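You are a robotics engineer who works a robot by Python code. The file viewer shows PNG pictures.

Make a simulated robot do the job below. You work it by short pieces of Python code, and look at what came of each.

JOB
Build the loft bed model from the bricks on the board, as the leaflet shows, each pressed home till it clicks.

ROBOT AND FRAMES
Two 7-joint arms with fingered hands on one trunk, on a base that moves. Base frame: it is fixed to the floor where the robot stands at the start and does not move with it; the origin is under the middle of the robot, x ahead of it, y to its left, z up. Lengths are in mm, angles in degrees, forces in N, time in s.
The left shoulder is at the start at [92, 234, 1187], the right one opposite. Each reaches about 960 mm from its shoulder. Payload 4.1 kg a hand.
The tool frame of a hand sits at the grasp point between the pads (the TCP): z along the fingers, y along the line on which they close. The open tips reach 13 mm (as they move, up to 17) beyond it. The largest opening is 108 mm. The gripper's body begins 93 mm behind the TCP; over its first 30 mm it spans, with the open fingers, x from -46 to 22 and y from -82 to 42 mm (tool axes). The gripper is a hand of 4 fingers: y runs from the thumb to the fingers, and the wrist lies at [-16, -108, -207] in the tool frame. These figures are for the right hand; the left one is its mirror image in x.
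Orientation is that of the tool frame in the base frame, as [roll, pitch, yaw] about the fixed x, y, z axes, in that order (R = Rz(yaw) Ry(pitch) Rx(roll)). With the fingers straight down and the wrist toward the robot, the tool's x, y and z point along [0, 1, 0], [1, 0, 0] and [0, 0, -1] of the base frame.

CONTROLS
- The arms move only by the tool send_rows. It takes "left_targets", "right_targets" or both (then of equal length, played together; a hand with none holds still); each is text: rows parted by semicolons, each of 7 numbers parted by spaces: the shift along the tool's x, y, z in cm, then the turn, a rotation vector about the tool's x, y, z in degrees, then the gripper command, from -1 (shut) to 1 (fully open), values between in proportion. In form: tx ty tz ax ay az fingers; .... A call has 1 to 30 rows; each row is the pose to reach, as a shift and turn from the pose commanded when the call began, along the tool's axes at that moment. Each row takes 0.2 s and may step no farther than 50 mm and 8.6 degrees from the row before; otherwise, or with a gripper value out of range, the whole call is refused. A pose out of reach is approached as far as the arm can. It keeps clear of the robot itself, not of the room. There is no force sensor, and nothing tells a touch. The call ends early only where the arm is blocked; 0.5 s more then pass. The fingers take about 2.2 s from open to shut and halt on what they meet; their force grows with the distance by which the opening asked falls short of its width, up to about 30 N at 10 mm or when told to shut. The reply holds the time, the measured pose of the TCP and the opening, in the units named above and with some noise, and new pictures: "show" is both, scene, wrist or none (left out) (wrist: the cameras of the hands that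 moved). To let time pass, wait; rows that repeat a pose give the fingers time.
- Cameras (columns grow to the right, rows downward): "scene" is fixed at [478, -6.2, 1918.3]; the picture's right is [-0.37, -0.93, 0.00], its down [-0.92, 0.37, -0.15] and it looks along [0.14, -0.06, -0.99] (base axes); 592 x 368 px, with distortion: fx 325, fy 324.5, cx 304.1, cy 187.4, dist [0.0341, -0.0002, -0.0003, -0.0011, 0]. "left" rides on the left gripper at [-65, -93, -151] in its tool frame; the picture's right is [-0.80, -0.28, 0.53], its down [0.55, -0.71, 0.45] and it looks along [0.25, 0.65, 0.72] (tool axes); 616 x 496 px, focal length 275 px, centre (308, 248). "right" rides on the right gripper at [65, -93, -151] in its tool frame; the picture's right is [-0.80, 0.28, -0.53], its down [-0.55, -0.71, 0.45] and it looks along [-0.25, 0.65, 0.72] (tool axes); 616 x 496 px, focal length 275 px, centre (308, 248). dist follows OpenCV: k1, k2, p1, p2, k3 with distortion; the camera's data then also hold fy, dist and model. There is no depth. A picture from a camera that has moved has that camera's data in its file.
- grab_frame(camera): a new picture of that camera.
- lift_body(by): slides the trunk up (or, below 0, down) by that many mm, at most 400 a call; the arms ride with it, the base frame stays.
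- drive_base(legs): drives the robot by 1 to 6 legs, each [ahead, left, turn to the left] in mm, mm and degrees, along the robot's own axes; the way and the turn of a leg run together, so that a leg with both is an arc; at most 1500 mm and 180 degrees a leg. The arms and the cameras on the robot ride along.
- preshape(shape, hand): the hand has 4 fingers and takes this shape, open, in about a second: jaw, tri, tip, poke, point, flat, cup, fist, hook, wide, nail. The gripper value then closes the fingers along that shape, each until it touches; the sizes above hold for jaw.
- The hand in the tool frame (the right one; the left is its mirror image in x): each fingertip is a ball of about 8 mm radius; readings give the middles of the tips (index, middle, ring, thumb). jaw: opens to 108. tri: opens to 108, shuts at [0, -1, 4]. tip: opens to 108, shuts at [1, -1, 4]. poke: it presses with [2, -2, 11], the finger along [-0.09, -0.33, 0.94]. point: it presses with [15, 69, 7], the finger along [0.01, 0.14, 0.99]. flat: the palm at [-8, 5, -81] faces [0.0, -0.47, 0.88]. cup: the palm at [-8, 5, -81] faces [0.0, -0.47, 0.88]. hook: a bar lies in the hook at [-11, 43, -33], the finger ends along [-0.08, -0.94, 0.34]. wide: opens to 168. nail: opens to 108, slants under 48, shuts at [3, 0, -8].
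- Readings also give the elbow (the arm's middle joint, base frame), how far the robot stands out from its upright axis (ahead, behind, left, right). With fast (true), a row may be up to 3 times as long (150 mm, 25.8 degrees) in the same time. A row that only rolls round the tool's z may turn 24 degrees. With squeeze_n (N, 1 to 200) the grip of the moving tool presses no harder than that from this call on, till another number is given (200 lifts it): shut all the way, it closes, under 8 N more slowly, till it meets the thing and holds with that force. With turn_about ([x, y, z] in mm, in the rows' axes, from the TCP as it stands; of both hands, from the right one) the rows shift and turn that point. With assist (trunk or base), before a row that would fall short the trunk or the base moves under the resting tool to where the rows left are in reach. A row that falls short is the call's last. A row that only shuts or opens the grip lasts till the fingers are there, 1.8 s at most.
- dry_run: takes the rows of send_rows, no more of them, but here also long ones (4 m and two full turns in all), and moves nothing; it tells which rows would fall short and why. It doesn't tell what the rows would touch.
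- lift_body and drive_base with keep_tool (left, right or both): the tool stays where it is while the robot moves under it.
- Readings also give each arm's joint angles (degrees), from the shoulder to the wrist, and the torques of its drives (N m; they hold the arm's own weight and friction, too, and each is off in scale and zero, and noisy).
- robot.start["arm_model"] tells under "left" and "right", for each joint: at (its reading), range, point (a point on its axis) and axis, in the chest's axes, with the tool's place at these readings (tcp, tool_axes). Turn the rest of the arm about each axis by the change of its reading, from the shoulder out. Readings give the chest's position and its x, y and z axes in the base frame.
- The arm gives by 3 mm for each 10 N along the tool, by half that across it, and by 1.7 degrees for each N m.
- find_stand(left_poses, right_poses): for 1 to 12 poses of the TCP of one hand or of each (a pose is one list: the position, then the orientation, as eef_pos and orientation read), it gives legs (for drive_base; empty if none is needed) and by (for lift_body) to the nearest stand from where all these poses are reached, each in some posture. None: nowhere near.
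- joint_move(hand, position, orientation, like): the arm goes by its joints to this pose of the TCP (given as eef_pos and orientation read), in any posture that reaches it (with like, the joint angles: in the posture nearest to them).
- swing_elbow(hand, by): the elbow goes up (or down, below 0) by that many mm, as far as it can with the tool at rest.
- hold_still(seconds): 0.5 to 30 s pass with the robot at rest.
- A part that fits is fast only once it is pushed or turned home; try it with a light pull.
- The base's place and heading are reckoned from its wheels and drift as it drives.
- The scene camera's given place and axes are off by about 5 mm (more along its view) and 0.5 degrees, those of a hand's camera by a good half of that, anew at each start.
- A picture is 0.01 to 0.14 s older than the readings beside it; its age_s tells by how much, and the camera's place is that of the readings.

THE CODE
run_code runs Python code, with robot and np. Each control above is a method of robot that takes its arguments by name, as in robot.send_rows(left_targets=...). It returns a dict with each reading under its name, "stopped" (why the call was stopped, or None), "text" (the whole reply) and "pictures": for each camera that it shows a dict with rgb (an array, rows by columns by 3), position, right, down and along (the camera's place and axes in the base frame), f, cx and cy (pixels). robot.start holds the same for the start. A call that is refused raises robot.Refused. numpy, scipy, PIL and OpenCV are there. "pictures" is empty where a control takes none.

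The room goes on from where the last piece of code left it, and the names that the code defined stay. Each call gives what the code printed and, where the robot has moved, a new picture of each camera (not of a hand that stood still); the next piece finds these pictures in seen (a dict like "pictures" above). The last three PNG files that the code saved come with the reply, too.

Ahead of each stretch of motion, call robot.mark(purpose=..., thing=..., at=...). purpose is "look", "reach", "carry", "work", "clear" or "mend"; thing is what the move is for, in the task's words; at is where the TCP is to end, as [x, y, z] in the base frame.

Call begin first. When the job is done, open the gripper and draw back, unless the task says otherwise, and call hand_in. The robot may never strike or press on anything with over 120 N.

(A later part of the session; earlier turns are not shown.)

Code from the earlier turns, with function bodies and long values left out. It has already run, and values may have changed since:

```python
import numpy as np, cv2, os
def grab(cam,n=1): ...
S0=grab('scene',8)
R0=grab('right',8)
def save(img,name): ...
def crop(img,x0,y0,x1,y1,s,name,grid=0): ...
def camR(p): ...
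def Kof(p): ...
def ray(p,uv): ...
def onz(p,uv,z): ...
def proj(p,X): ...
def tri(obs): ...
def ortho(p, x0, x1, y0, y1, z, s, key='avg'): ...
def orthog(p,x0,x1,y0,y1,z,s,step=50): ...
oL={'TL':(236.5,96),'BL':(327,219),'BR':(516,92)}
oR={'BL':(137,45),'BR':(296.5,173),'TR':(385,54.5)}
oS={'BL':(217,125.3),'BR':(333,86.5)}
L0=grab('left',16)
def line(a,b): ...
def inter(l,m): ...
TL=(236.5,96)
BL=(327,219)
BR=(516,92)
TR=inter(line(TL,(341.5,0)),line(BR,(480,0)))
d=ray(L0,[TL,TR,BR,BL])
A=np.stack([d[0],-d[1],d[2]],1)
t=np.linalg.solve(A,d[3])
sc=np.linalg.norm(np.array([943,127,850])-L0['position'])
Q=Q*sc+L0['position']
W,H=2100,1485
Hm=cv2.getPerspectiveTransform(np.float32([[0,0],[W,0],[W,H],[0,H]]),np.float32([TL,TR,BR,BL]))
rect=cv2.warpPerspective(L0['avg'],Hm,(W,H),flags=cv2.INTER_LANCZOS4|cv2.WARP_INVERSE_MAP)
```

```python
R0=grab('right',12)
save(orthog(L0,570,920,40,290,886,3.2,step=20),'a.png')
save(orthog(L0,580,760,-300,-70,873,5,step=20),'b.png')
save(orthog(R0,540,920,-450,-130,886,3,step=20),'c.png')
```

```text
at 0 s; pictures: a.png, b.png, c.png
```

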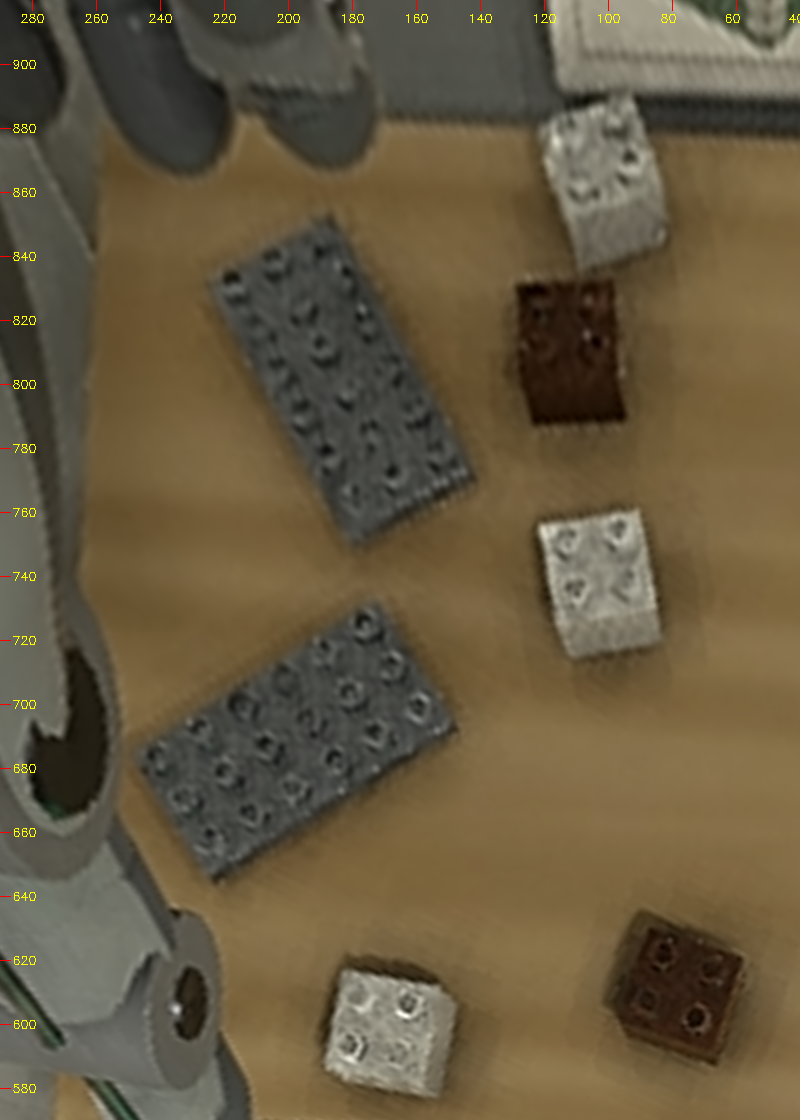

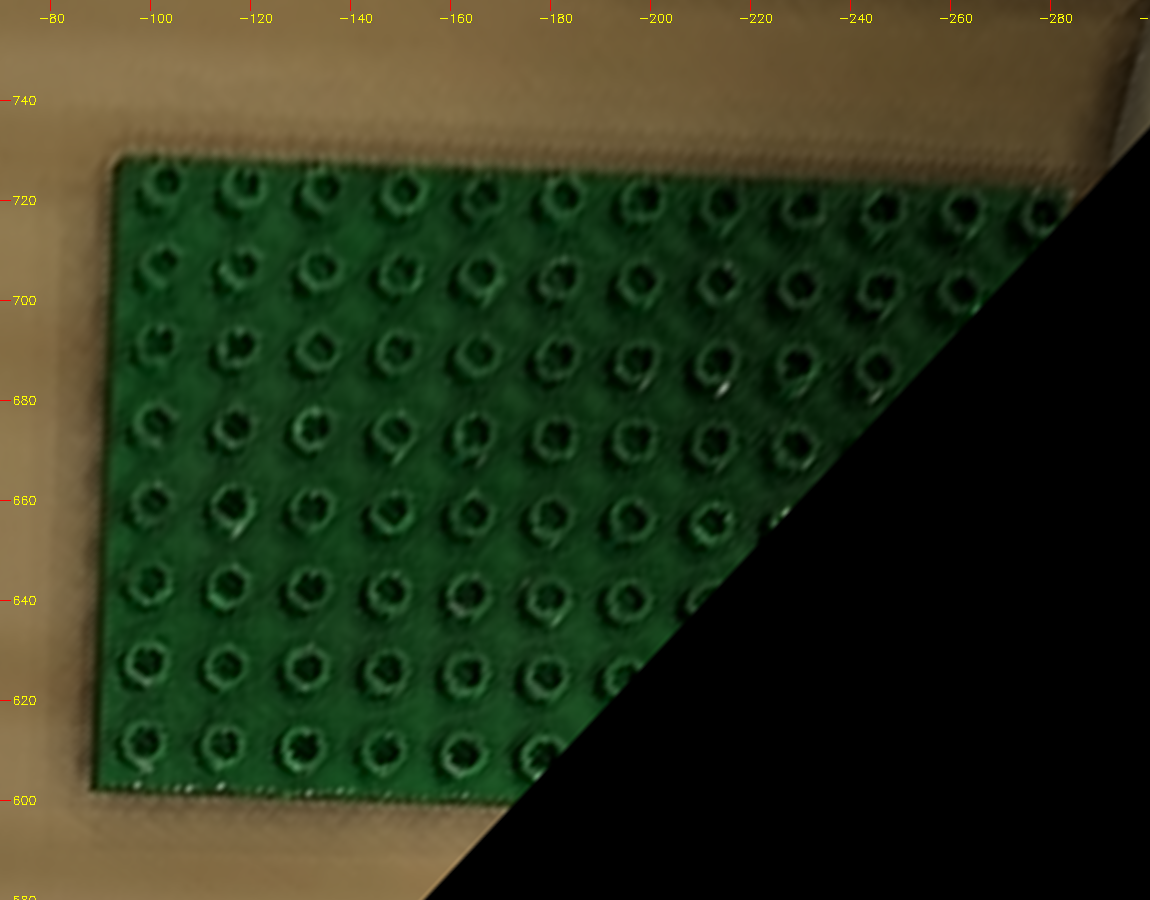

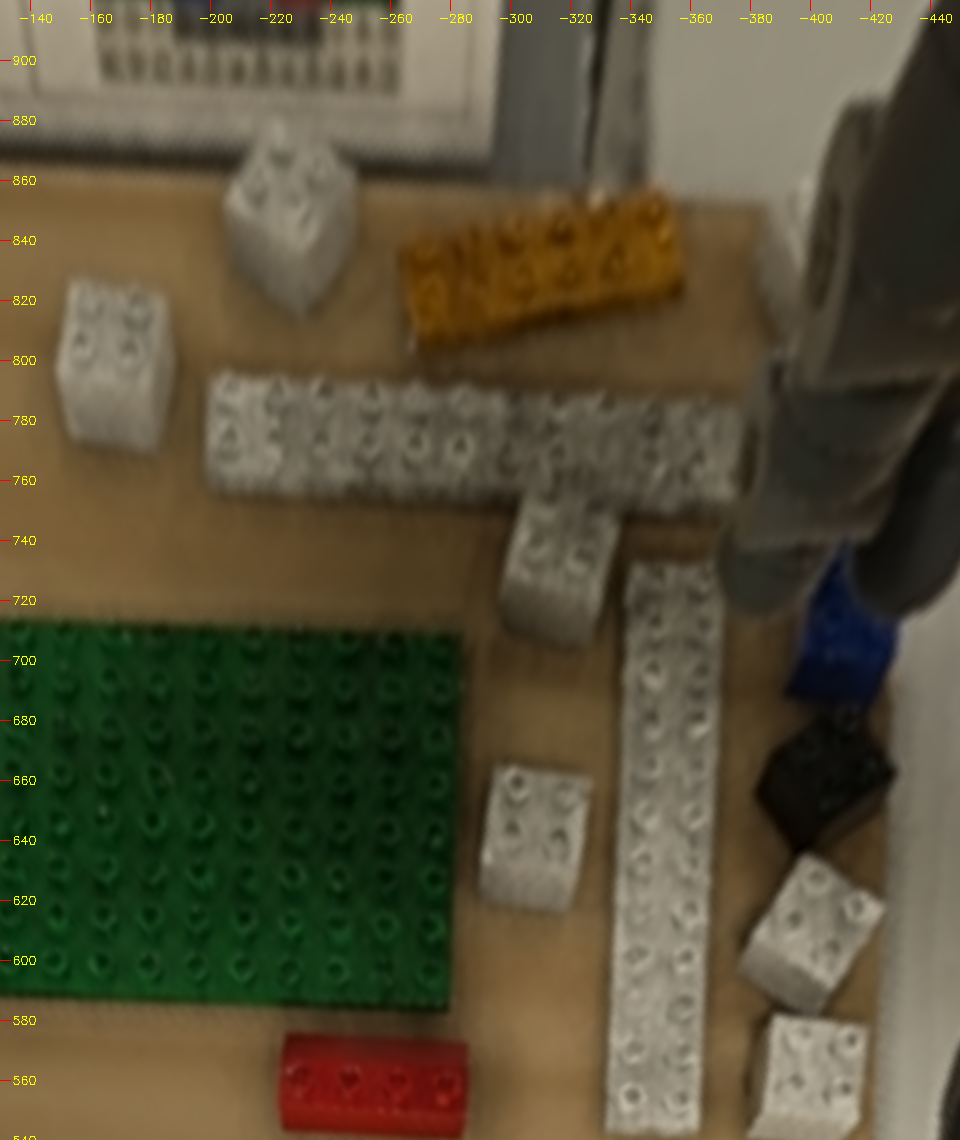

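```python
lib = r'''
import numpy as np, cv2, pickle
from PIL import Image
from scipy.spatial.transform import Rotation as Rot, Slerp
def T_of(pos,rpy):
    T=np.eye(4); T[:3,:3]=Rot.from_euler('xyz',rpy,degrees=True).as_matrix(); T[:3,3]=pos; return T
def rpy_of(T): return Rot.from_matrix(T[:3,:3]).as_euler('xyz',degrees=True)
def down(pos,yaw):
    "fingers straight down; yaw = heading of the tool's y (thumb->fingers) in the base frame"
    return T_of(pos,[180,0,90+yaw])
def shifted(T,d): U=T.copy(); U[:3,3]+=d; return U
def meas(r,h): return T_of(r[h+'_eef_pos'],r[h+'_orientation'])
def gval(w): return float(np.clip(w/54.-1,-1,1))
def bez(Ps,s):
    Ps=[np.array(p,float) for p in Ps]
    while len(Ps)>1: Ps=[(1-s)*a+s*b for a,b in zip(Ps[:-1],Ps[1:])]
    return Ps[0]
def sstep(s,a,b):
    t=np.clip((s-a)/(b-a),0,1); return t*t*(3-2*t)
def path(T0,T1,w0,w1,ctrl=(),vmax=42,amax=7.5,rot=(0,1),gr=(0,1),n=None,acc=14,rotvec=None):
    "smooth Bezier path -> list of (T,opening)"
    Ps=[T0[:3,3],*ctrl,T1[:3,3]]
    ss=np.linspace(0,1,401); pts=np.array([bez(Ps,s) for s in ss])
    L=np.r_[0,np.cumsum(np.linalg.norm(np.diff(pts,axis=0),axis=1))]
    u=L/L[-1] if L[-1]>1e-6 else ss
    rv=Rot.from_matrix(T1[:3,:3]@T0[:3,:3].T).as_rotvec() if rotvec is None else np.array(rotvec)
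    fr=sstep(u,*rot) if rot!=(0,1) else u
    ang=np.degrees(np.linalg.norm(rv))*fr
    cost=np.r_[0,np.cumsum(np.maximum(np.diff(L)/vmax,np.diff(ang)/amax)+1e-9)]
    C=cost[-1]; k=max(vmax/acc,1)
    def prof(N):
        i=np.arange(N)+0.5; v=np.minimum(1,np.minimum(i,N-i)/k); return v
    N=1
    while prof(N).sum()<C: N+=1
    if n is not None: N=max(N,n)
    v=prof(N); c=np.cumsum(v)/v.sum()*C
    out=[]
    for ci in c:
        s=np.interp(ci,cost,ss); uu=np.interp(s,ss,u); f=np.interp(s,ss,fr)
        T=np.eye(4); T[:3,3]=bez(Ps,s); T[:3,:3]=Rot.from_rotvec(rv*f).as_matrix()@T0[:3,:3]
        g=np.clip((uu-gr[0])/(gr[1]-gr[0]),0,1)
        out.append((T,w0+(w1-w0)*g))
    return out
def rows_txt(T0,seq):
    Ti=np.linalg.inv(T0); o=[]
    for T,w in seq:
        D=Ti@T; rv=Rot.from_matrix(D[:3,:3]).as_rotvec(degrees=True)
        o.append(' '.join('%.4f'%v for v in [*(D[:3,3]/10),*rv,gval(w)]))
    return '; '.join(o)
'''
open('lib1.py','w').write(lib); exec(lib)
cur={h:meas(robot.start,h) for h in('left','right')}; wid={'left':108.,'right':108.}
last=robot.start; LOG=[]
def status(r,h):
    M=meas(r,h); d=M[:3,3]-cur[h][:3,3]; a=Rot.from_matrix(M[:3,:3]@cur[h][:3,:3].T).as_rotvec(degrees=True)
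    print(h,'t',r['clock'],'pos',r[h+'_eef_pos'],'rpy',r[h+'_orientation'],'| meas-cmd',d.round(1),a.round(1),'w',r[h+'_grip_width'],'stop',r['stopped'])
    print('   tips',r[h+'_fingertips'])
def run(left=None,right=None,quiet=False,**kw):
    global last
    seqs={h:list(s) for h,s in (('left',left),('right',right)) if s}
    N=max(len(s) for s in seqs.values())
    for s in seqs.values(): s+= [s[-1]]*(N-len(s))
    for i in range(0,N,30):
        a={h+'_targets':rows_txt(cur[h],s[i:i+30]) for h,s in seqs.items()}
        r=robot.send_rows(**a,**kw); last=r
        for h,s in seqs.items(): cur[h]=s[i:i+30][-1][0].copy(); wid[h]=s[i:i+30][-1][1]
        LOG.append(({h:(cur[h].copy(),wid[h]) for h in seqs},{k:v for k,v in r.items() if k!='pictures'}))
        if r['stopped']: print('STOPPED',r['text']); break
    if not quiet:
        for h in seqs: status(r,h)
    return r
def dry(h,seq):
    r=robot.dry_run(**{h+'_targets':rows_txt(cur[h],seq[:30])}); print(r['text']); return r
Tt=down([611,77.5,945],-18.5)
seq=path(cur['left'],Tt,108,56,ctrl=[[611,77.5,1040]],gr=(0,0.9))
print(len(seq)); r=dry('left',seq+[(down([611,77.5,885],-18.5),56),(down([695,-222,930],-2),30),(down([695,-222,885],-2),30),(down([817,112,885],-90),30)])
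```

```text
8
left hand would fall short: row 12 (row 12: the arm is stretched; short by 22.0 mm and 5.0 degrees; no clear posture reaches the last pose from here; it does with the base 100.0 mm ahead and 0.0 to the left; it does with the tool turned by [21.0, -21.0, 0.0] degrees about the base axes; with assist the robot looks for a place from which the rows are in reach)
left fingertips at the last pose, as now bent (base frame): [[809.0, 52.0, 883.0], [828.0, 52.0, 883.0], [846.0, 51.0, 887.0], [825.0, 174.0, 884.0]]
at 0 s; pictures: scene
```

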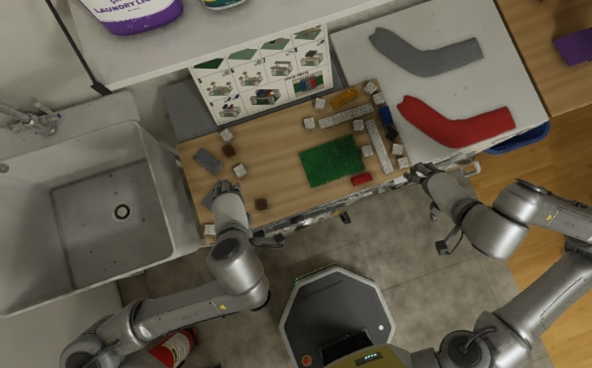

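```python
def P6(x,y,z,yaw): return [x,y,z,180,0,90+yaw]
Lp=[P6(611,77,885,-18),P6(817,112,885,-90),P6(872,103,885,-70),P6(872,103,885,20),P6(743,104,885,8),P6(608,255,885,-20),P6(812,190,880,-63),P6(695,205,880,34),P6(665,-165,960,-92),P6(695,-222,885,-2),P6(710,-270,930,-2),P6(615,-107,930,-92)]
Rp=[P6(668,-407,885,35),P6(812,-168,885,85),P6(860,-228,885,55),P6(742,-318,885,70),P6(855,-405,885,25),P6(808,-418,885,88),P6(567,-402,885,88),P6(850,-313,880,12),P6(735,-415,885,88),P6(665,-158,980,88),P6(572,-255,885,0),P6(615,-107,930,88)]
print(robot.find_stand(left_poses=Lp)['text'])
print(robot.find_stand(right_poses=Rp)['text'])
print(robot.find_stand(left_poses=Lp,right_poses=Rp)['text'])
for dx,dy in ((0,0),(120,-60)):
  for h,PP in (('left',Lp),('right',Rp)):
    for p in PP:
        T=T_of([p[0]-dx,p[1]-dy,p[2]],p[3:]); 
        t=robot.dry_run(**{h+'_targets':rows_txt(cur[h],[(shifted(T,[0,0,80]),50),(T,50)])})['text']
        print(dx,h,p[:3],p[5]-90,t.split('\n')[0][:170])
print('base front', onz(S0,[(333,266),(300,278),(370,280)],250))
print('door', onz(S0,[(348,222),(300,222)],600))
```

```text
legs: [[150.0, 0.0, 0.0], [0.0, 0.0, -15.0]]
by: 0.0
legs: [[150.0, -75.0, 0.0]]
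by: 0.0
legs: [[150.0, -75.0, 0.0]]
by: 0.0
0 left [611, 77, 885] -18 every row is in reach
0 left [817, 112, 885] -90 left hand would fall short: row 1, 2 (row 1: the arm is stretched; short by 10.0 mm and 3.0 degrees; no clear posture reaches the last pose from here; it does with the ba
0 left [872, 103, 885] -70 left hand would fall short: row 1, 2 (row 1: the arm is stretched; short by 24.0 mm and 5.0 degrees; no clear posture reaches the last pose from here; it does with the ba
0 left [872, 103, 885] 20 every row is in reach
0 left [743, 104, 885] 8 every row is in reach
0 left [608, 255, 885] -20 every row is in reach
0 left [812, 190, 880] -63 every row is in reach
0 left [695, 205, 880] 34 every row is in reach
0 left [665, -165, 960] -92 every row is in reach
0 left [695, -222, 885] -2 every row is in reach
0 left [710, -270, 930] -2 every row is in reach
0 left [615, -107, 930] -92 every row is in reach
0 right [668, -407, 885] 35 right hand would fall short: row 1, 2 (row 1: joint 7 at its end (1 is at the shoulder); short by 115.0 mm and 15.0 degrees; another posture of the arm reaches the last p
0 right [812, -168, 885] 85 right hand would fall short: row 1, 2 (row 1: joint 7 at its end (1 is at the shoulder); short by 255.0 mm and 52.0 degrees; the last pose is in reach with the trunk move
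0 right [860, -228, 885] 55 right hand would fall short: row 1, 2 (row 1: joint 7 at its end (1 is at the shoulder); short by 224.0 mm and 27.0 degrees; the last pose is in reach with the trunk move
0 right [742, -318, 885] 70 right hand would fall short: row 1, 2 (row 1: joint 7 at its end (1 is at the shoulder); short by 200.0 mm and 43.0 degrees; another posture of the arm reaches the last p
0 right [855, -405, 885] 25 right hand would fall short: row 1, 2 (row 1: joint 7 at its end (1 is at the shoulder); short by 181.0 mm and 10.0 degrees; another posture of the arm reaches the last p
0 right [808, -418, 885] 88 right hand would fall short: row 1, 2 (row 1: joint 7 at its end (1 is at the shoulder); short by 289.0 mm and 63.0 degrees; no clear posture reaches the last pose from h
0 right [567, -402, 885] 88 right hand would fall short: row 1, 2 (row 1: joint 7 at its end (1 is at the shoulder); short by 143.0 mm and 61.0 degrees; another posture of the arm reaches the last p
0 right [850, -313, 880] 12 right hand would fall short: row 1, 2 (row 1: joint 7 at its end (1 is at the shoulder); short by 52.0 mm and 1.0 degrees; another posture of the arm reaches the last pos
0 right [735, -415, 885] 88 right hand would fall short: row 1, 2 (row 1: joint 7 at its end (1 is at the shoulder); short by 236.0 mm and 63.0 degrees; another posture of the arm reaches the last p
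0 right [665, -158, 980] 88 right hand would fall short: row 1, 2 (row 1: joint 7 at its end (1 is at the shoulder); short by 156.0 mm and 50.0 degrees; another posture of the arm reaches the last p
0 right [572, -255, 885] 0 every row is in reach
0 right [615, -107, 930] 88 right hand would fall short: row 1, 2 (row 1: joint 7 at its end (1 is at the shoulder); short by 148.0 mm and 45.0 degrees; another posture of the arm reaches the last p
120 left [611, 77, 885] -18 every row is in reach
120 left [817, 112, 885] -90 every row is in reach
120 left [872, 103, 885] -70 every row is in reach
120 left [872, 103, 885] 20 every row is in reach
120 left [743, 104, 885] 8 every row is in reach
120 left [608, 255, 885] -20 every row is in reach
120 left [812, 190, 880] -63 every row is in reach
120 left [695, 205, 880] 34 every row is in reach
120 left [665, -165, 960] -92 every row is in reach
120 left [695, -222, 885] -2 every row is in reach
120 left [710, -270, 930] -2 every row is in reach
120 left [615, -107, 930] -92 every row is in reach
120 right [668, -407, 885] 35 right hand would fall short: row 1, 2 (row 1: joint 7 at its end (1 is at the shoulder); short by 39.0 mm and 8.0 degrees; another posture of the arm reaches the last pos
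120 right [812, -168, 885] 85 right hand would fall short: row 1, 2 (row 1: joint 7 at its end (1 is at the shoulder); short by 188.0 mm and 46.0 degrees; another posture of the arm reaches the last p
120 right [860, -228, 885] 55 right hand would fall short: row 1, 2 (row 1: joint 7 at its end (1 is at the shoulder); short by 134.0 mm and 21.0 degrees; another posture of the arm reaches the last p
120 right [742, -318, 885] 70 right hand would fall short: row 1, 2 (row 1: joint 7 at its end (1 is at the shoulder); short by 126.0 mm and 37.0 degrees; another posture of the arm reaches the last p
120 right [855, -405, 885] 25 right hand would fall short: row 1, 2 (row 1: joint 7 at its end (1 is at the shoulder); short by 75.0 mm and 6.0 degrees; another posture of the arm reaches the last pos
120 right [808, -418, 885] 88 right hand would fall short: row 1, 2 (row 1: joint 7 at its end (1 is at the shoulder); short by 195.0 mm and 60.0 degrees; another posture of the arm reaches the last p
120 right [567, -402, 885] 88 right hand would fall short: row 1, 2 (row 1: joint 7 at its end (1 is at the shoulder); short by 97.0 mm and 57.0 degrees; another posture of the arm reaches the last po
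120 right [850, -313, 880] 12 every row is in reach
120 right [735, -415, 885] 88 right hand would fall short: row 1, 2 (row 1: joint 7 at its end (1 is at the shoulder); short by 153.0 mm and 59.0 degrees; another posture of the arm reaches the last p
120 right [665, -158, 980] 88 right hand would fall short: row 1, 2 (row 1: joint 7 at its end (1 is at the shoulder); short by 113.0 mm and 41.0 degrees; another posture of the arm reaches the last p
120 right [572, -255, 885] 0 every row is in reach
120 right [615, -107, 930] 88 right hand would fall short: row 1, 2 (row 1: joint 7 at its end (1 is at the shoulder); short by 106.0 mm and 32.0 degrees; another posture of the arm reaches the last p
base front [[ 296.65  -89.03  250.  ]
 [ 304.22   85.47  250.  ]
 [ 166.35 -233.21  250.  ]]
door [[ 471.82 -194.62  600.  ]
 [ 543.98  -14.81  600.  ]]
at 0 s; pictures: scene
```

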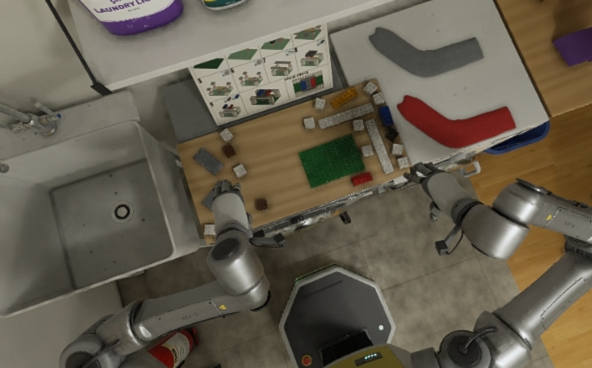

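```python
from scipy.optimize import least_squares
AM=robot.start['arm_model']
def fk(h,q,full=False):
    m=AM[h]; T=np.eye(4); pts=[]
    for i in range(7):
        a=np.array(m['axis'][i]);a=a/np.linalg.norm(a); p=np.array(m['point'][i]); R=Rot.from_rotvec(a*np.radians(q[i]-m['at'][i])).as_matrix()
        pts.append(T[:3,:3]@p+T[:3,3])
        E=np.eye(4);E[:3,:3]=R;E[:3,3]=p-R@p; T=T@E
    M=np.eye(4); M[:3,:3]=Rot.from_matrix(np.array(m['tool_axes']).T).as_matrix(); M[:3,3]=m['tcp']
    return (T@M,np.array(pts)) if full else T@M
def ik(h,T,q0,chest,w=0.02):
    Tc=np.linalg.inv(chest)@T; rg=np.array(AM[h]['range'])
    def f(q):
        M=fk(h,q); return np.r_[M[:3,3]-Tc[:3,3],5*Rot.from_matrix(M[:3,:3]@Tc[:3,:3].T).as_rotvec(degrees=True),w*(q-q0)]
    s=least_squares(f,np.clip(q0,rg[:,0]+3.1,rg[:,1]-3.1),bounds=(rg[:,0]+3,rg[:,1]-3),max_nfev=40)
    return s.x,np.linalg.norm(s.fun[:6])
def chest_at(dx,dy,dz=0):
    C=np.eye(4); C[:3,:3]=np.array(robot.start['chest axes']).T; C[:3,3]=np.array(robot.start['chest position'])+[dx,dy,dz]; return C
qL=np.array(AM['left']['at']); qR=np.array(AM['right']['at']); qRf=qR+[0,0,0,0,180,-2*qR[5],180]
C=chest_at(150,-75)
for h,q0,name,pts in (('left',qL,'L',[(611,77,885),(817,112,885),(665,-190,920)]),('right',qR,'R',[(570,-400,885),(850,-400,885),(665,-190,920)]),('right',qRf,'Rflip',[(570,-400,885),(850,-400,885),(665,-190,920)])):
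    for p in pts:
        qq,e=ik(h,down(p,0),q0,C); out={0:(qq,e)}
        for sg in(1,-1):
            q=qq
            for yaw in range(15,136,15):
                q,e=ik(h,down(p,sg*yaw),q,C); out[sg*yaw]=(q,e)
                if e>2:break
        ok=[y for y in sorted(out) if out[y][1]<2]
        print(name,p,'yaw',min(ok) if ok else None,max(ok) if ok else None,'q0',qq.round(0))
```

```text
L (611, 77, 885) yaw 0 30 q0 [  11.  -20.  -14.  137.  -28. -112.   -4.]
L (817, 112, 885) yaw -135 90 q0 [ 58.  55. -68. 115.  38. -74.  77.]
L (665, -190, 920) yaw -135 105 q0 [  77.   18.  -79.  119.   41. -104.  110.]
R (570, -400, 885) yaw -15 30 q0 [   5.   79.   -8.  138. -129.   72. -127.]
R (850, -400, 885) yaw -135 15 q0 [  42.   56.  -28.   88. -129.   71. -153.]
R (665, -190, 920) yaw -135 45 q0 [  53.   47.  -43.  127. -138.  102. -110.]
Rflip (570, -400, 885) yaw None None q0 [  21.  -20.   26.  141.  -16. -112.  -33.]
Rflip (850, -400, 885) yaw -135 135 q0 [ 38.  53. -35. 105.  40. -75.  46.]
Rflip (665, -190, 920) yaw -60 135 q0 [  44.   40.  -53.  140.   27. -110.   79.]
at 0 s; pictures: none, as the robot has not moved
```

```python
def corrected(p,x):
    q=dict(p); R=camR(p)@Rot.from_rotvec(np.radians(x[3:6])).as_matrix()
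    q['position']=p['position']+camR(p)@x[:3]; q['right'],q['down'],q['along']=R.T; return q
BP=dict(o=np.array([603.3,-90.5]),yaw=-2.0,z=869.5)
def grid(c,r,z=0):
    a=np.radians(BP['yaw']); u=np.array([np.cos(a),np.sin(a)]); v=np.array([np.sin(a),-np.cos(a)])
    return np.r_[BP['o']+16*(r*u+c*v),BP['z']+z]
X=np.array([grid(0,8),grid(0,0),grid(12,8),grid(12,0),[611,76,886],[817,112,886],[743,103.5,886],[871,103,886]])
uv=np.array([(298,152.3),(310.5,188),(351,133.5),(364.8,168.5),(261.3,204.3),(228.6,150),(239.8,170.5),(226.5,134.8)])
s=least_squares(lambda x:np.r_[(proj(corrected(S0,x),X)-uv).ravel()/0.5,x[:3]/6,x[3:]/0.5],np.zeros(6)); print(s.x,(s.fun[:16]*.5).round(1)); xS=s.x
Sc=corrected(S0,xS)
save(orthog(Sc,530,920,-450,-130,884,3,step=20),'a.png')
save(orthog(Sc,530,920,30,300,884,3,step=20),'b.png')
```

```text
[ 3.73  4.64 -7.88 -0.48  0.33  0.02] [-0.5  0.2  0.2  0.1  0.2  0.1  0.3  0.1  0.5  0.   0.4  0.4 -0.5 -0.5 -0.6 -0.2]
at 0 s; pictures: a.png, b.png
```

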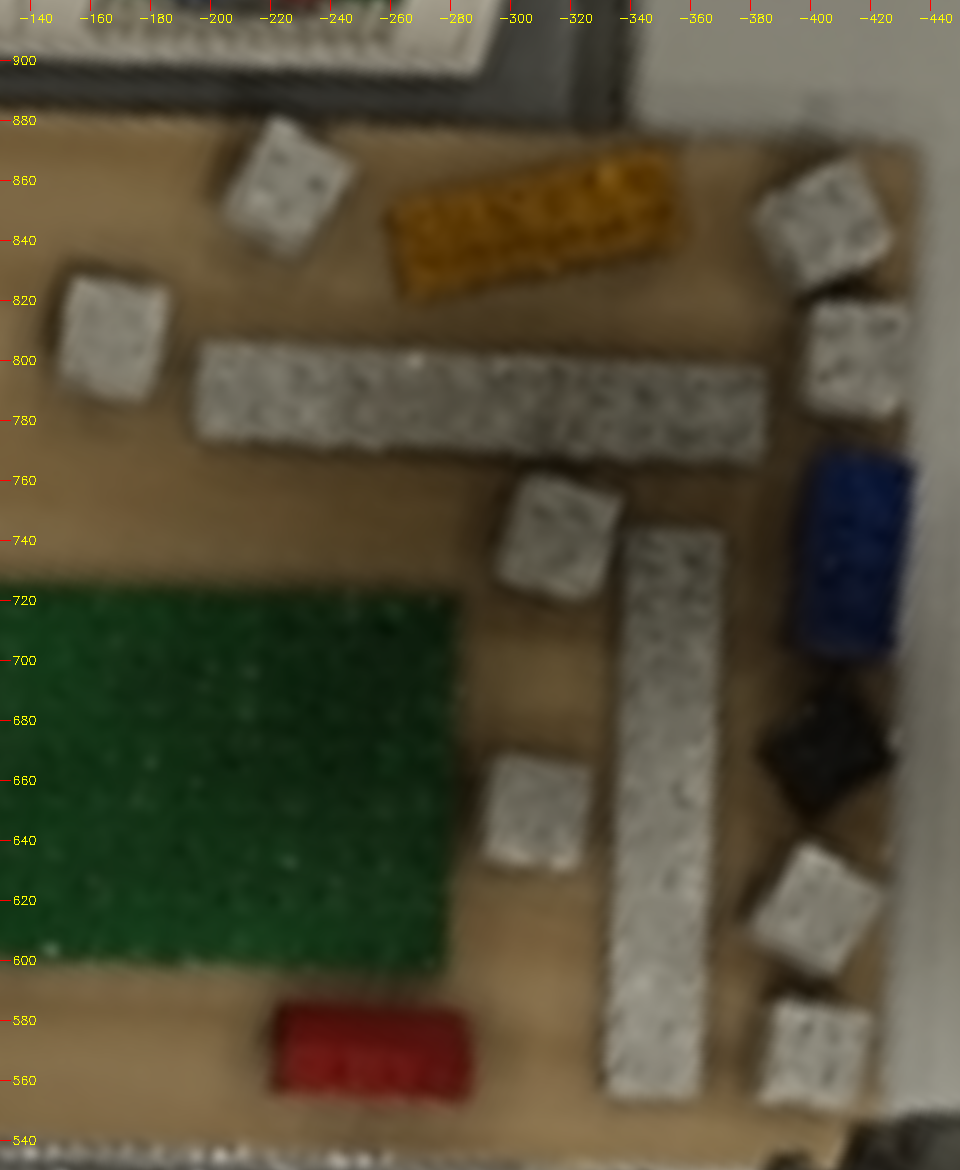

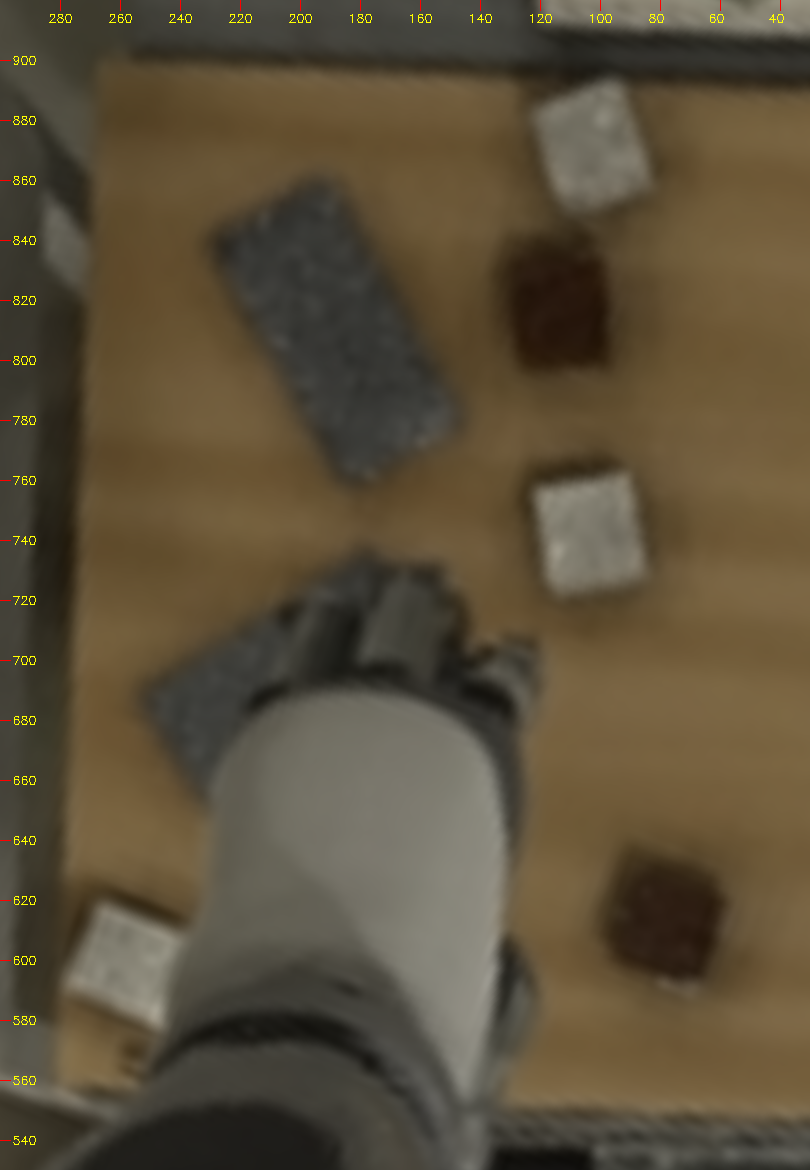

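```python
GL=[('BrA',611,76,-18),('BrB',817,112,-87),('W1',871,103,-68),('W2',743,103,9),('W3',598,168,-7),('W4',600,258,-23),('G1',815,190,-62),('G2',695,202,-57),('G2b',695,202,33),('pl',616,-107,-2),('pl',712,-110,-92),('pl',706,-270,-2),('plG',665,-210,-92)]
GR=[('Bk',670,-405,-51),('Bk+',670,-405,39),('W5',809,-168,-9),('W6',859,-226,-32),('W7',742,-316,-15),('W9',846,-405,28),('W9-',846,-405,-62),('W10',803,-416,-93),('W11',618,-402,-32),('W12',570,-402,-5),('W12-',570,-402,-95),('Blue',736,-415,-93),('Or',848,-310,12),('RB',650,-352,-92),('Red',570,-254,-2),('pl',616,-107,-2),('pl',610,-267,-2),('plBlue',665,-157,-92),('plRed',663,-221,88)]
for dx,dy,dz in ((60,0,0),(60,-60,0),(60,-60,100),(90,-60,100)):
  print('stand',dx,dy,dz)
  for h,PP in (('left',GL),('right',GR)):
    for n,x,y,yaw in PP:
        T=down([x-dx,y-dy,(885 if n[:2]!='pl' else 940)-dz],yaw)
        t=robot.dry_run(**{h+'_targets':rows_txt(cur[h],[(shifted(T,[0,0,90]),50),(T,50)])})['text']
        if 'every row' not in t: print('  ',h,n,yaw,t.split('\n')[0][28:130])
print('shelf corner',tri([(Sc,(106,90)),(L0,(82,103))]))
crop(L0['avg'],0,0,200,140,4,'a.png',20); crop(S0['avg'],20,0,220,140,4,'b.png',20)
```

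```text
stand 60 0 0
   right Bk+ 39  row 1, 2 (row 1: joint 7 at its end (1 is at the shoulder); short by 99.0 mm and 17.0 degrees; anothe
   right W9 28  row 1, 2 (row 1: joint 7 at its end (1 is at the shoulder); short by 149.0 mm and 12.0 degrees; anoth
   right plRed 88  row 1, 2 (row 1: joint 7 at its end (1 is at the shoulder); short by 119.0 mm and 52.0 degrees; anoth
stand 60 -60 0
   right Bk+ 39  row 1, 2 (row 1: joint 7 at its end (1 is at the shoulder); short by 73.0 mm and 13.0 degrees; anothe
   right W9 28  row 1, 2 (row 1: joint 7 at its end (1 is at the shoulder); short by 120.0 mm and 9.0 degrees; anothe
   right plRed 88  row 1, 2 (row 1: joint 7 at its end (1 is at the shoulder); short by 131.0 mm and 49.0 degrees; anoth
stand 60 -60 100
   right Bk+ 39  row 1, 2 (row 1: joint 7 at its end (1 is at the shoulder); short by 87.0 mm and 13.0 degrees; anothe
   right W9 28  row 1, 2 (row 1: joint 7 at its end (1 is at the shoulder); short by 126.0 mm and 8.0 degrees; anothe
   right plRed 88  row 1, 2 (row 1: joint 7 at its end (1 is at the shoulder); short by 158.0 mm and 48.0 degrees; anoth
stand 90 -60 100
   right Bk+ 39  row 1, 2 (row 1: joint 7 at its end (1 is at the shoulder); short by 88.0 mm and 13.0 degrees; anothe
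   right W9 28  row 1, 2 (row 1: joint 7 at its end (1 is at the shoulder); short by 107.0 mm and 8.0 degrees; anothe
   right plRed 88  row 1, 2 (row 1: joint 7 at its end (1 is at the shoulder); short by 148.0 mm and 48.0 degrees; anoth
shelf corner (array([ 904.75,  249.37, 1275.19]), [array([ 3.4, -2.8]), array([-5.3,  5.2])])
at 0 s; pictures: scene, a.png, b.png
```

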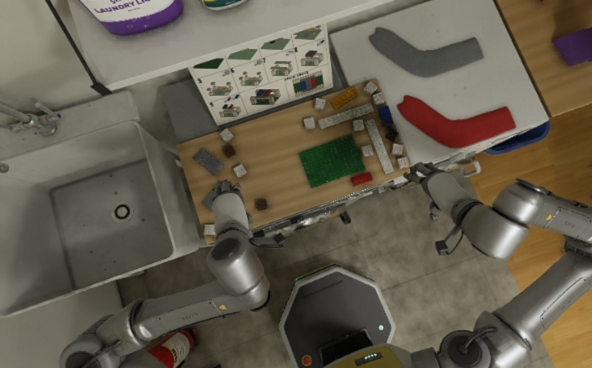

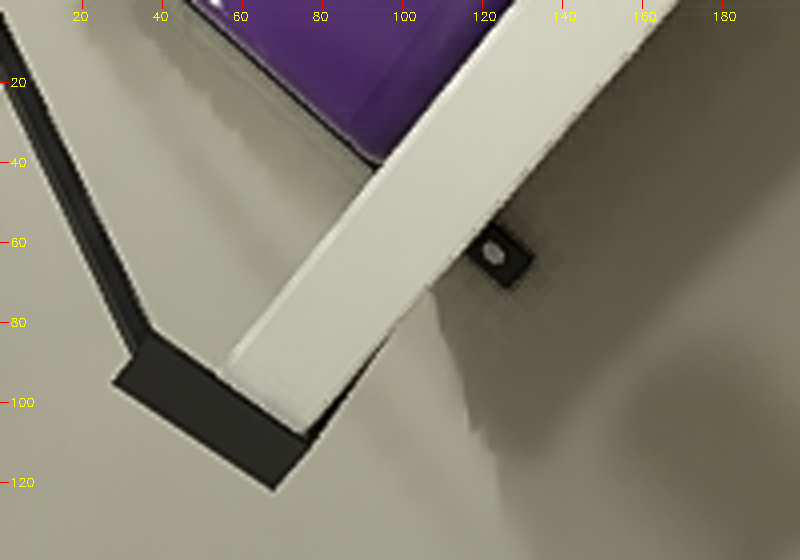

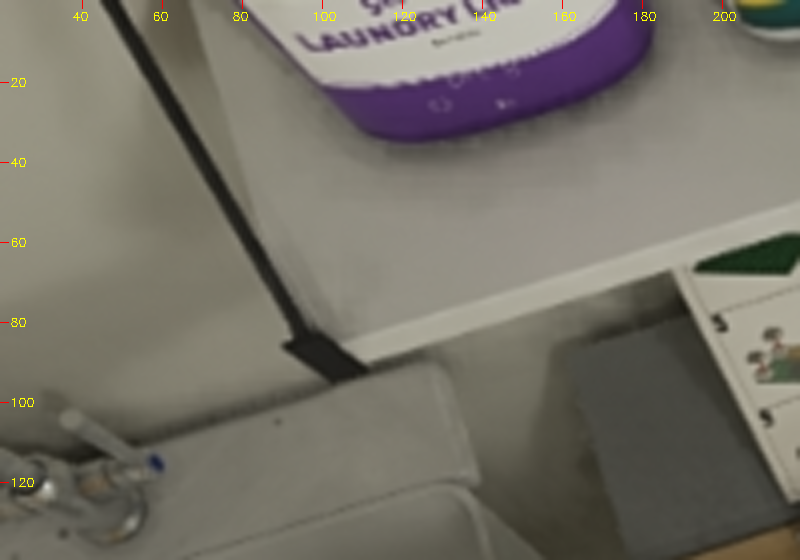

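```python
print('shelf',tri([(Sc,(111.5,90)),(L0,(75,108))]))
robot.mark(purpose='reach',thing='first brown brick',at=[611,76,885])
r=robot.drive_base(legs=[[70,-30,0]]); print(r['text'])
r=robot.preshape(shape='tri',hand='left'); print(r['text'])
last=r
for h in cur: cur[h]=meas(r,h)
```

```text
shelf (array([ 896.49,  246.49, 1276.67]), [array([ 0.1, -0. ]), array([-0.1,  0.1])])
clock: 1.7
left_eef_pos: [651.9, 71.6, 1140.2]
left_orientation: [-179.8, -0.1, 90.1]
left_grip_width: 107.8
left_shape: jaw
left_fingertips: [[-9.2, 60.7, 4.1], [10.2, 61.6, 3.6], [27.8, 61.8, 0.2], [6.9, -61.4, 1.4]]
left_joint angles: [84.0, 54.0, -53.2, 128.9, 68.9, -101.9, 86.7]
left_joint torques: [23.69, 5.86, 9.35, -1.87, -1.11, -0.13, 0.23]
left_elbow: [482.9, 407.1, 1232.4]
right_eef_pos: [520.9, -347.5, 1117.7]
right_orientation: [-179.9, -0.1, 90.1]
right_grip_width: 107.8
right_shape: jaw
right_fingertips: [[8.2, 60.8, 4.0], [-9.5, 62.6, 3.7], [-27.3, 61.9, -0.3], [-7.5, -61.3, 2.3]]
right_joint angles: [39.5, 85.7, -1.9, 127.9, -96.6, 94.2, -131.3]
right_joint torques: [11.5, 13.64, 10.48, -1.49, 0.15, -0.71, 0.14]
right_elbow: [268.8, -633.3, 1195.3]
trunk travel left (down, up): [-675.0, 265.0]
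robot x, y, heading: [69.4, -30.5, 0.1]
stands out: [663.0, 289.0, 510.0, 682.0]
chest position: [74.0, -32.4, 1167.7]
chest axes: [[1.0, 0.0017, -0.0031], [-0.0017, 1.0, 0.0009], [0.0031, -0.0009, 1.0]]
clock: 2.6
left_eef_pos: [651.8, 70.8, 1139.0]
left_orientation: [-179.8, -0.1, 90.1]
left_grip_width: 105.3
left_shape: tri
left_fingertips: [[-9.8, 61.4, 3.4], [10.2, 61.6, 3.6], [27.3, -8.1, -53.8], [6.9, -61.4, 1.4]]
left_joint angles: [84.0, 53.9, -53.2, 128.8, 68.9, -101.9, 86.6]
left_joint torques: [23.47, 5.64, 9.57, -2.86, -0.94, -0.2, 0.04]
left_elbow: [480.1, 408.5, 1231.8]
right_eef_pos: [521.3, -348.5, 1116.2]
right_orientation: [-179.9, -0.1, 90.1]
right_grip_width: 107.8
right_shape: jaw
right_fingertips: [[8.2, 60.8, 4.0], [-9.5, 62.6, 3.7], [-27.3, 61.9, -0.3], [-7.5, -61.3, 2.3]]
right_joint angles: [39.5, 85.7, -2.0, 127.8, -96.7, 94.1, -131.4]
right_joint torques: [11.8, 13.17, 10.54, -1.62, 0.33, -0.72, 0.11]
right_elbow: [269.3, -634.9, 1191.7]
trunk travel left (down, up): [-675.0, 265.0]
robot x, y, heading: [69.3, -30.4, 0.1]
stands out: [665.0, 289.0, 510.0, 682.0]
chest position: [74.4, -32.4, 1167.7]
chest axes: [[1.0, 0.0018, -0.0036], [-0.0018, 1.0, 0.001], [0.0036, -0.001, 1.0]]
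at 3 s; pictures: scene, right, left
```

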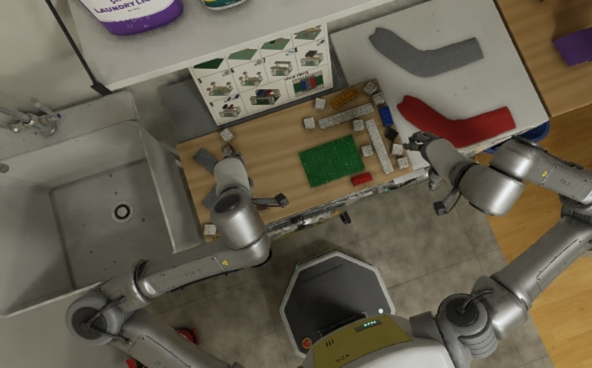

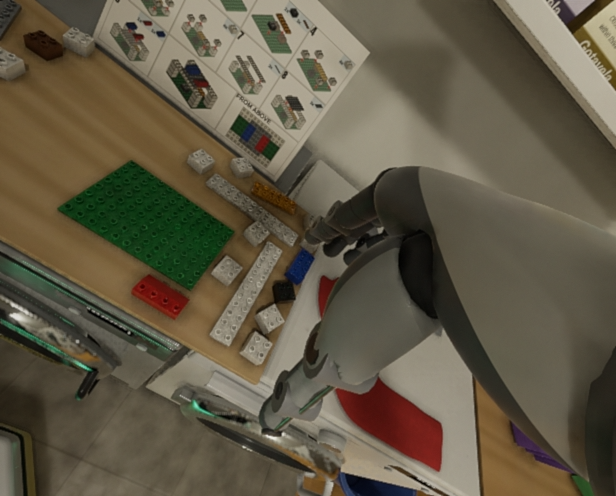

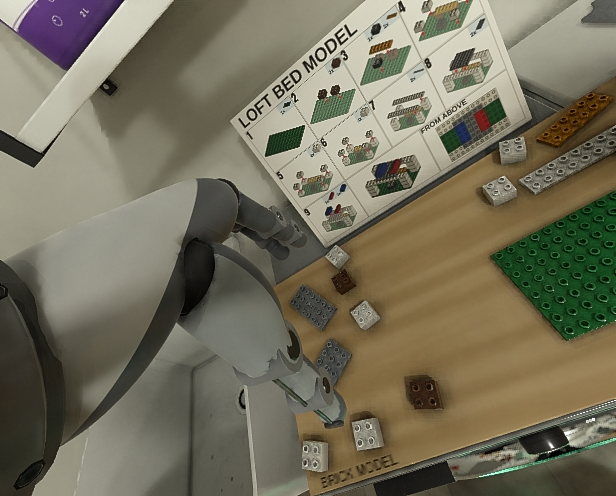

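```python
def camT(p): T=np.eye(4); T[:3,:3]=camR(p); T[:3,3]=p['position']; return T
L1=grab('left',10); R1=grab('right',10); S1=grab('scene',6)
for h,p,r_ in (('left',L0,robot.start),('left',L1,last),('right',R0,robot.start),('right',R1,last)):
    M=np.linalg.inv(meas(r_,h))@camT(p); print(h,M[:3,3],Rot.from_matrix(M[:3,:3]).as_euler('xyz',degrees=True))
print(onz(L1,(424,391),888), onz(L0,(416,332),888))
Tt=down([611,76,925],-18.5)
robot.mark(purpose='reach',thing='first brown brick',at=[611,76,885])
r=run(left=path(cur['left'],Tt,105,54,ctrl=[[611,76,1020]],gr=(0,0.8)))
L2=grab('left',10); M=np.linalg.inv(meas(r,'left'))@camT(L2); print(M[:3,3],Rot.from_matrix(M[:3,:3]).as_euler('xyz',degrees=True))
```

```text
left [ -63.94  -92.53 -150.99] [  32.03  -32.12 -160.47]
left [ -63.77  -93.64 -150.19] [  32.02  -32.23 -160.47]
right [  64.9   -92.76 -150.24] [ 31.97  32.18 160.48]
right [  64.42  -92.25 -150.23] [ 31.93  32.12 160.45]
[613.48  75.12 888.  ] [610.41  75.49 888.  ]
left t 5.6 pos [610.3, 78.0, 926.5] rpy [-179.9, -0.3, 71.5] | meas-cmd [-0.7  2.   1.5] [ 0.3 -0.   0. ] w 54.4 stop None
   tips [[-9.0, 35.2, 4.1], [8.8, 35.8, 3.9], [27.0, -7.1, -60.0], [2.8, -35.5, 3.1]]
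[ -65.03  -92.65 -149.68] [  32.08  -32.23 -160.52]
at 6 s; pictures: scene, left
```

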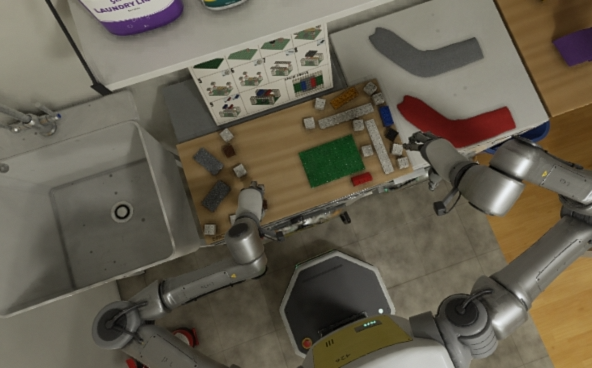

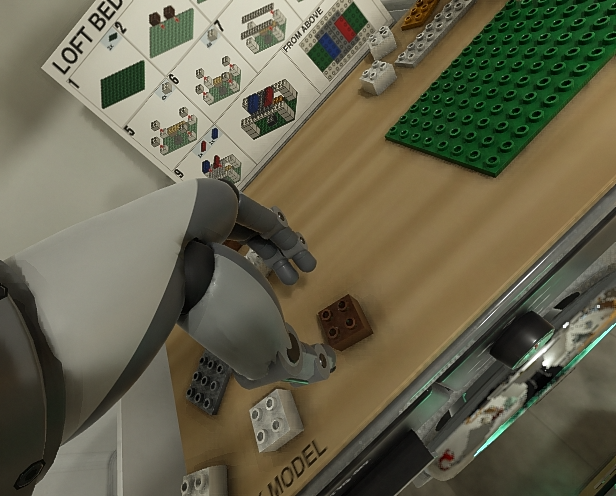

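```python
crop(L2['avg'],230,220,390,460,5,'a.png',20)
crop(L2['avg'],370,20,600,190,5,'b.png',20)
```

```text
at 6 s; pictures: a.png, b.png
```

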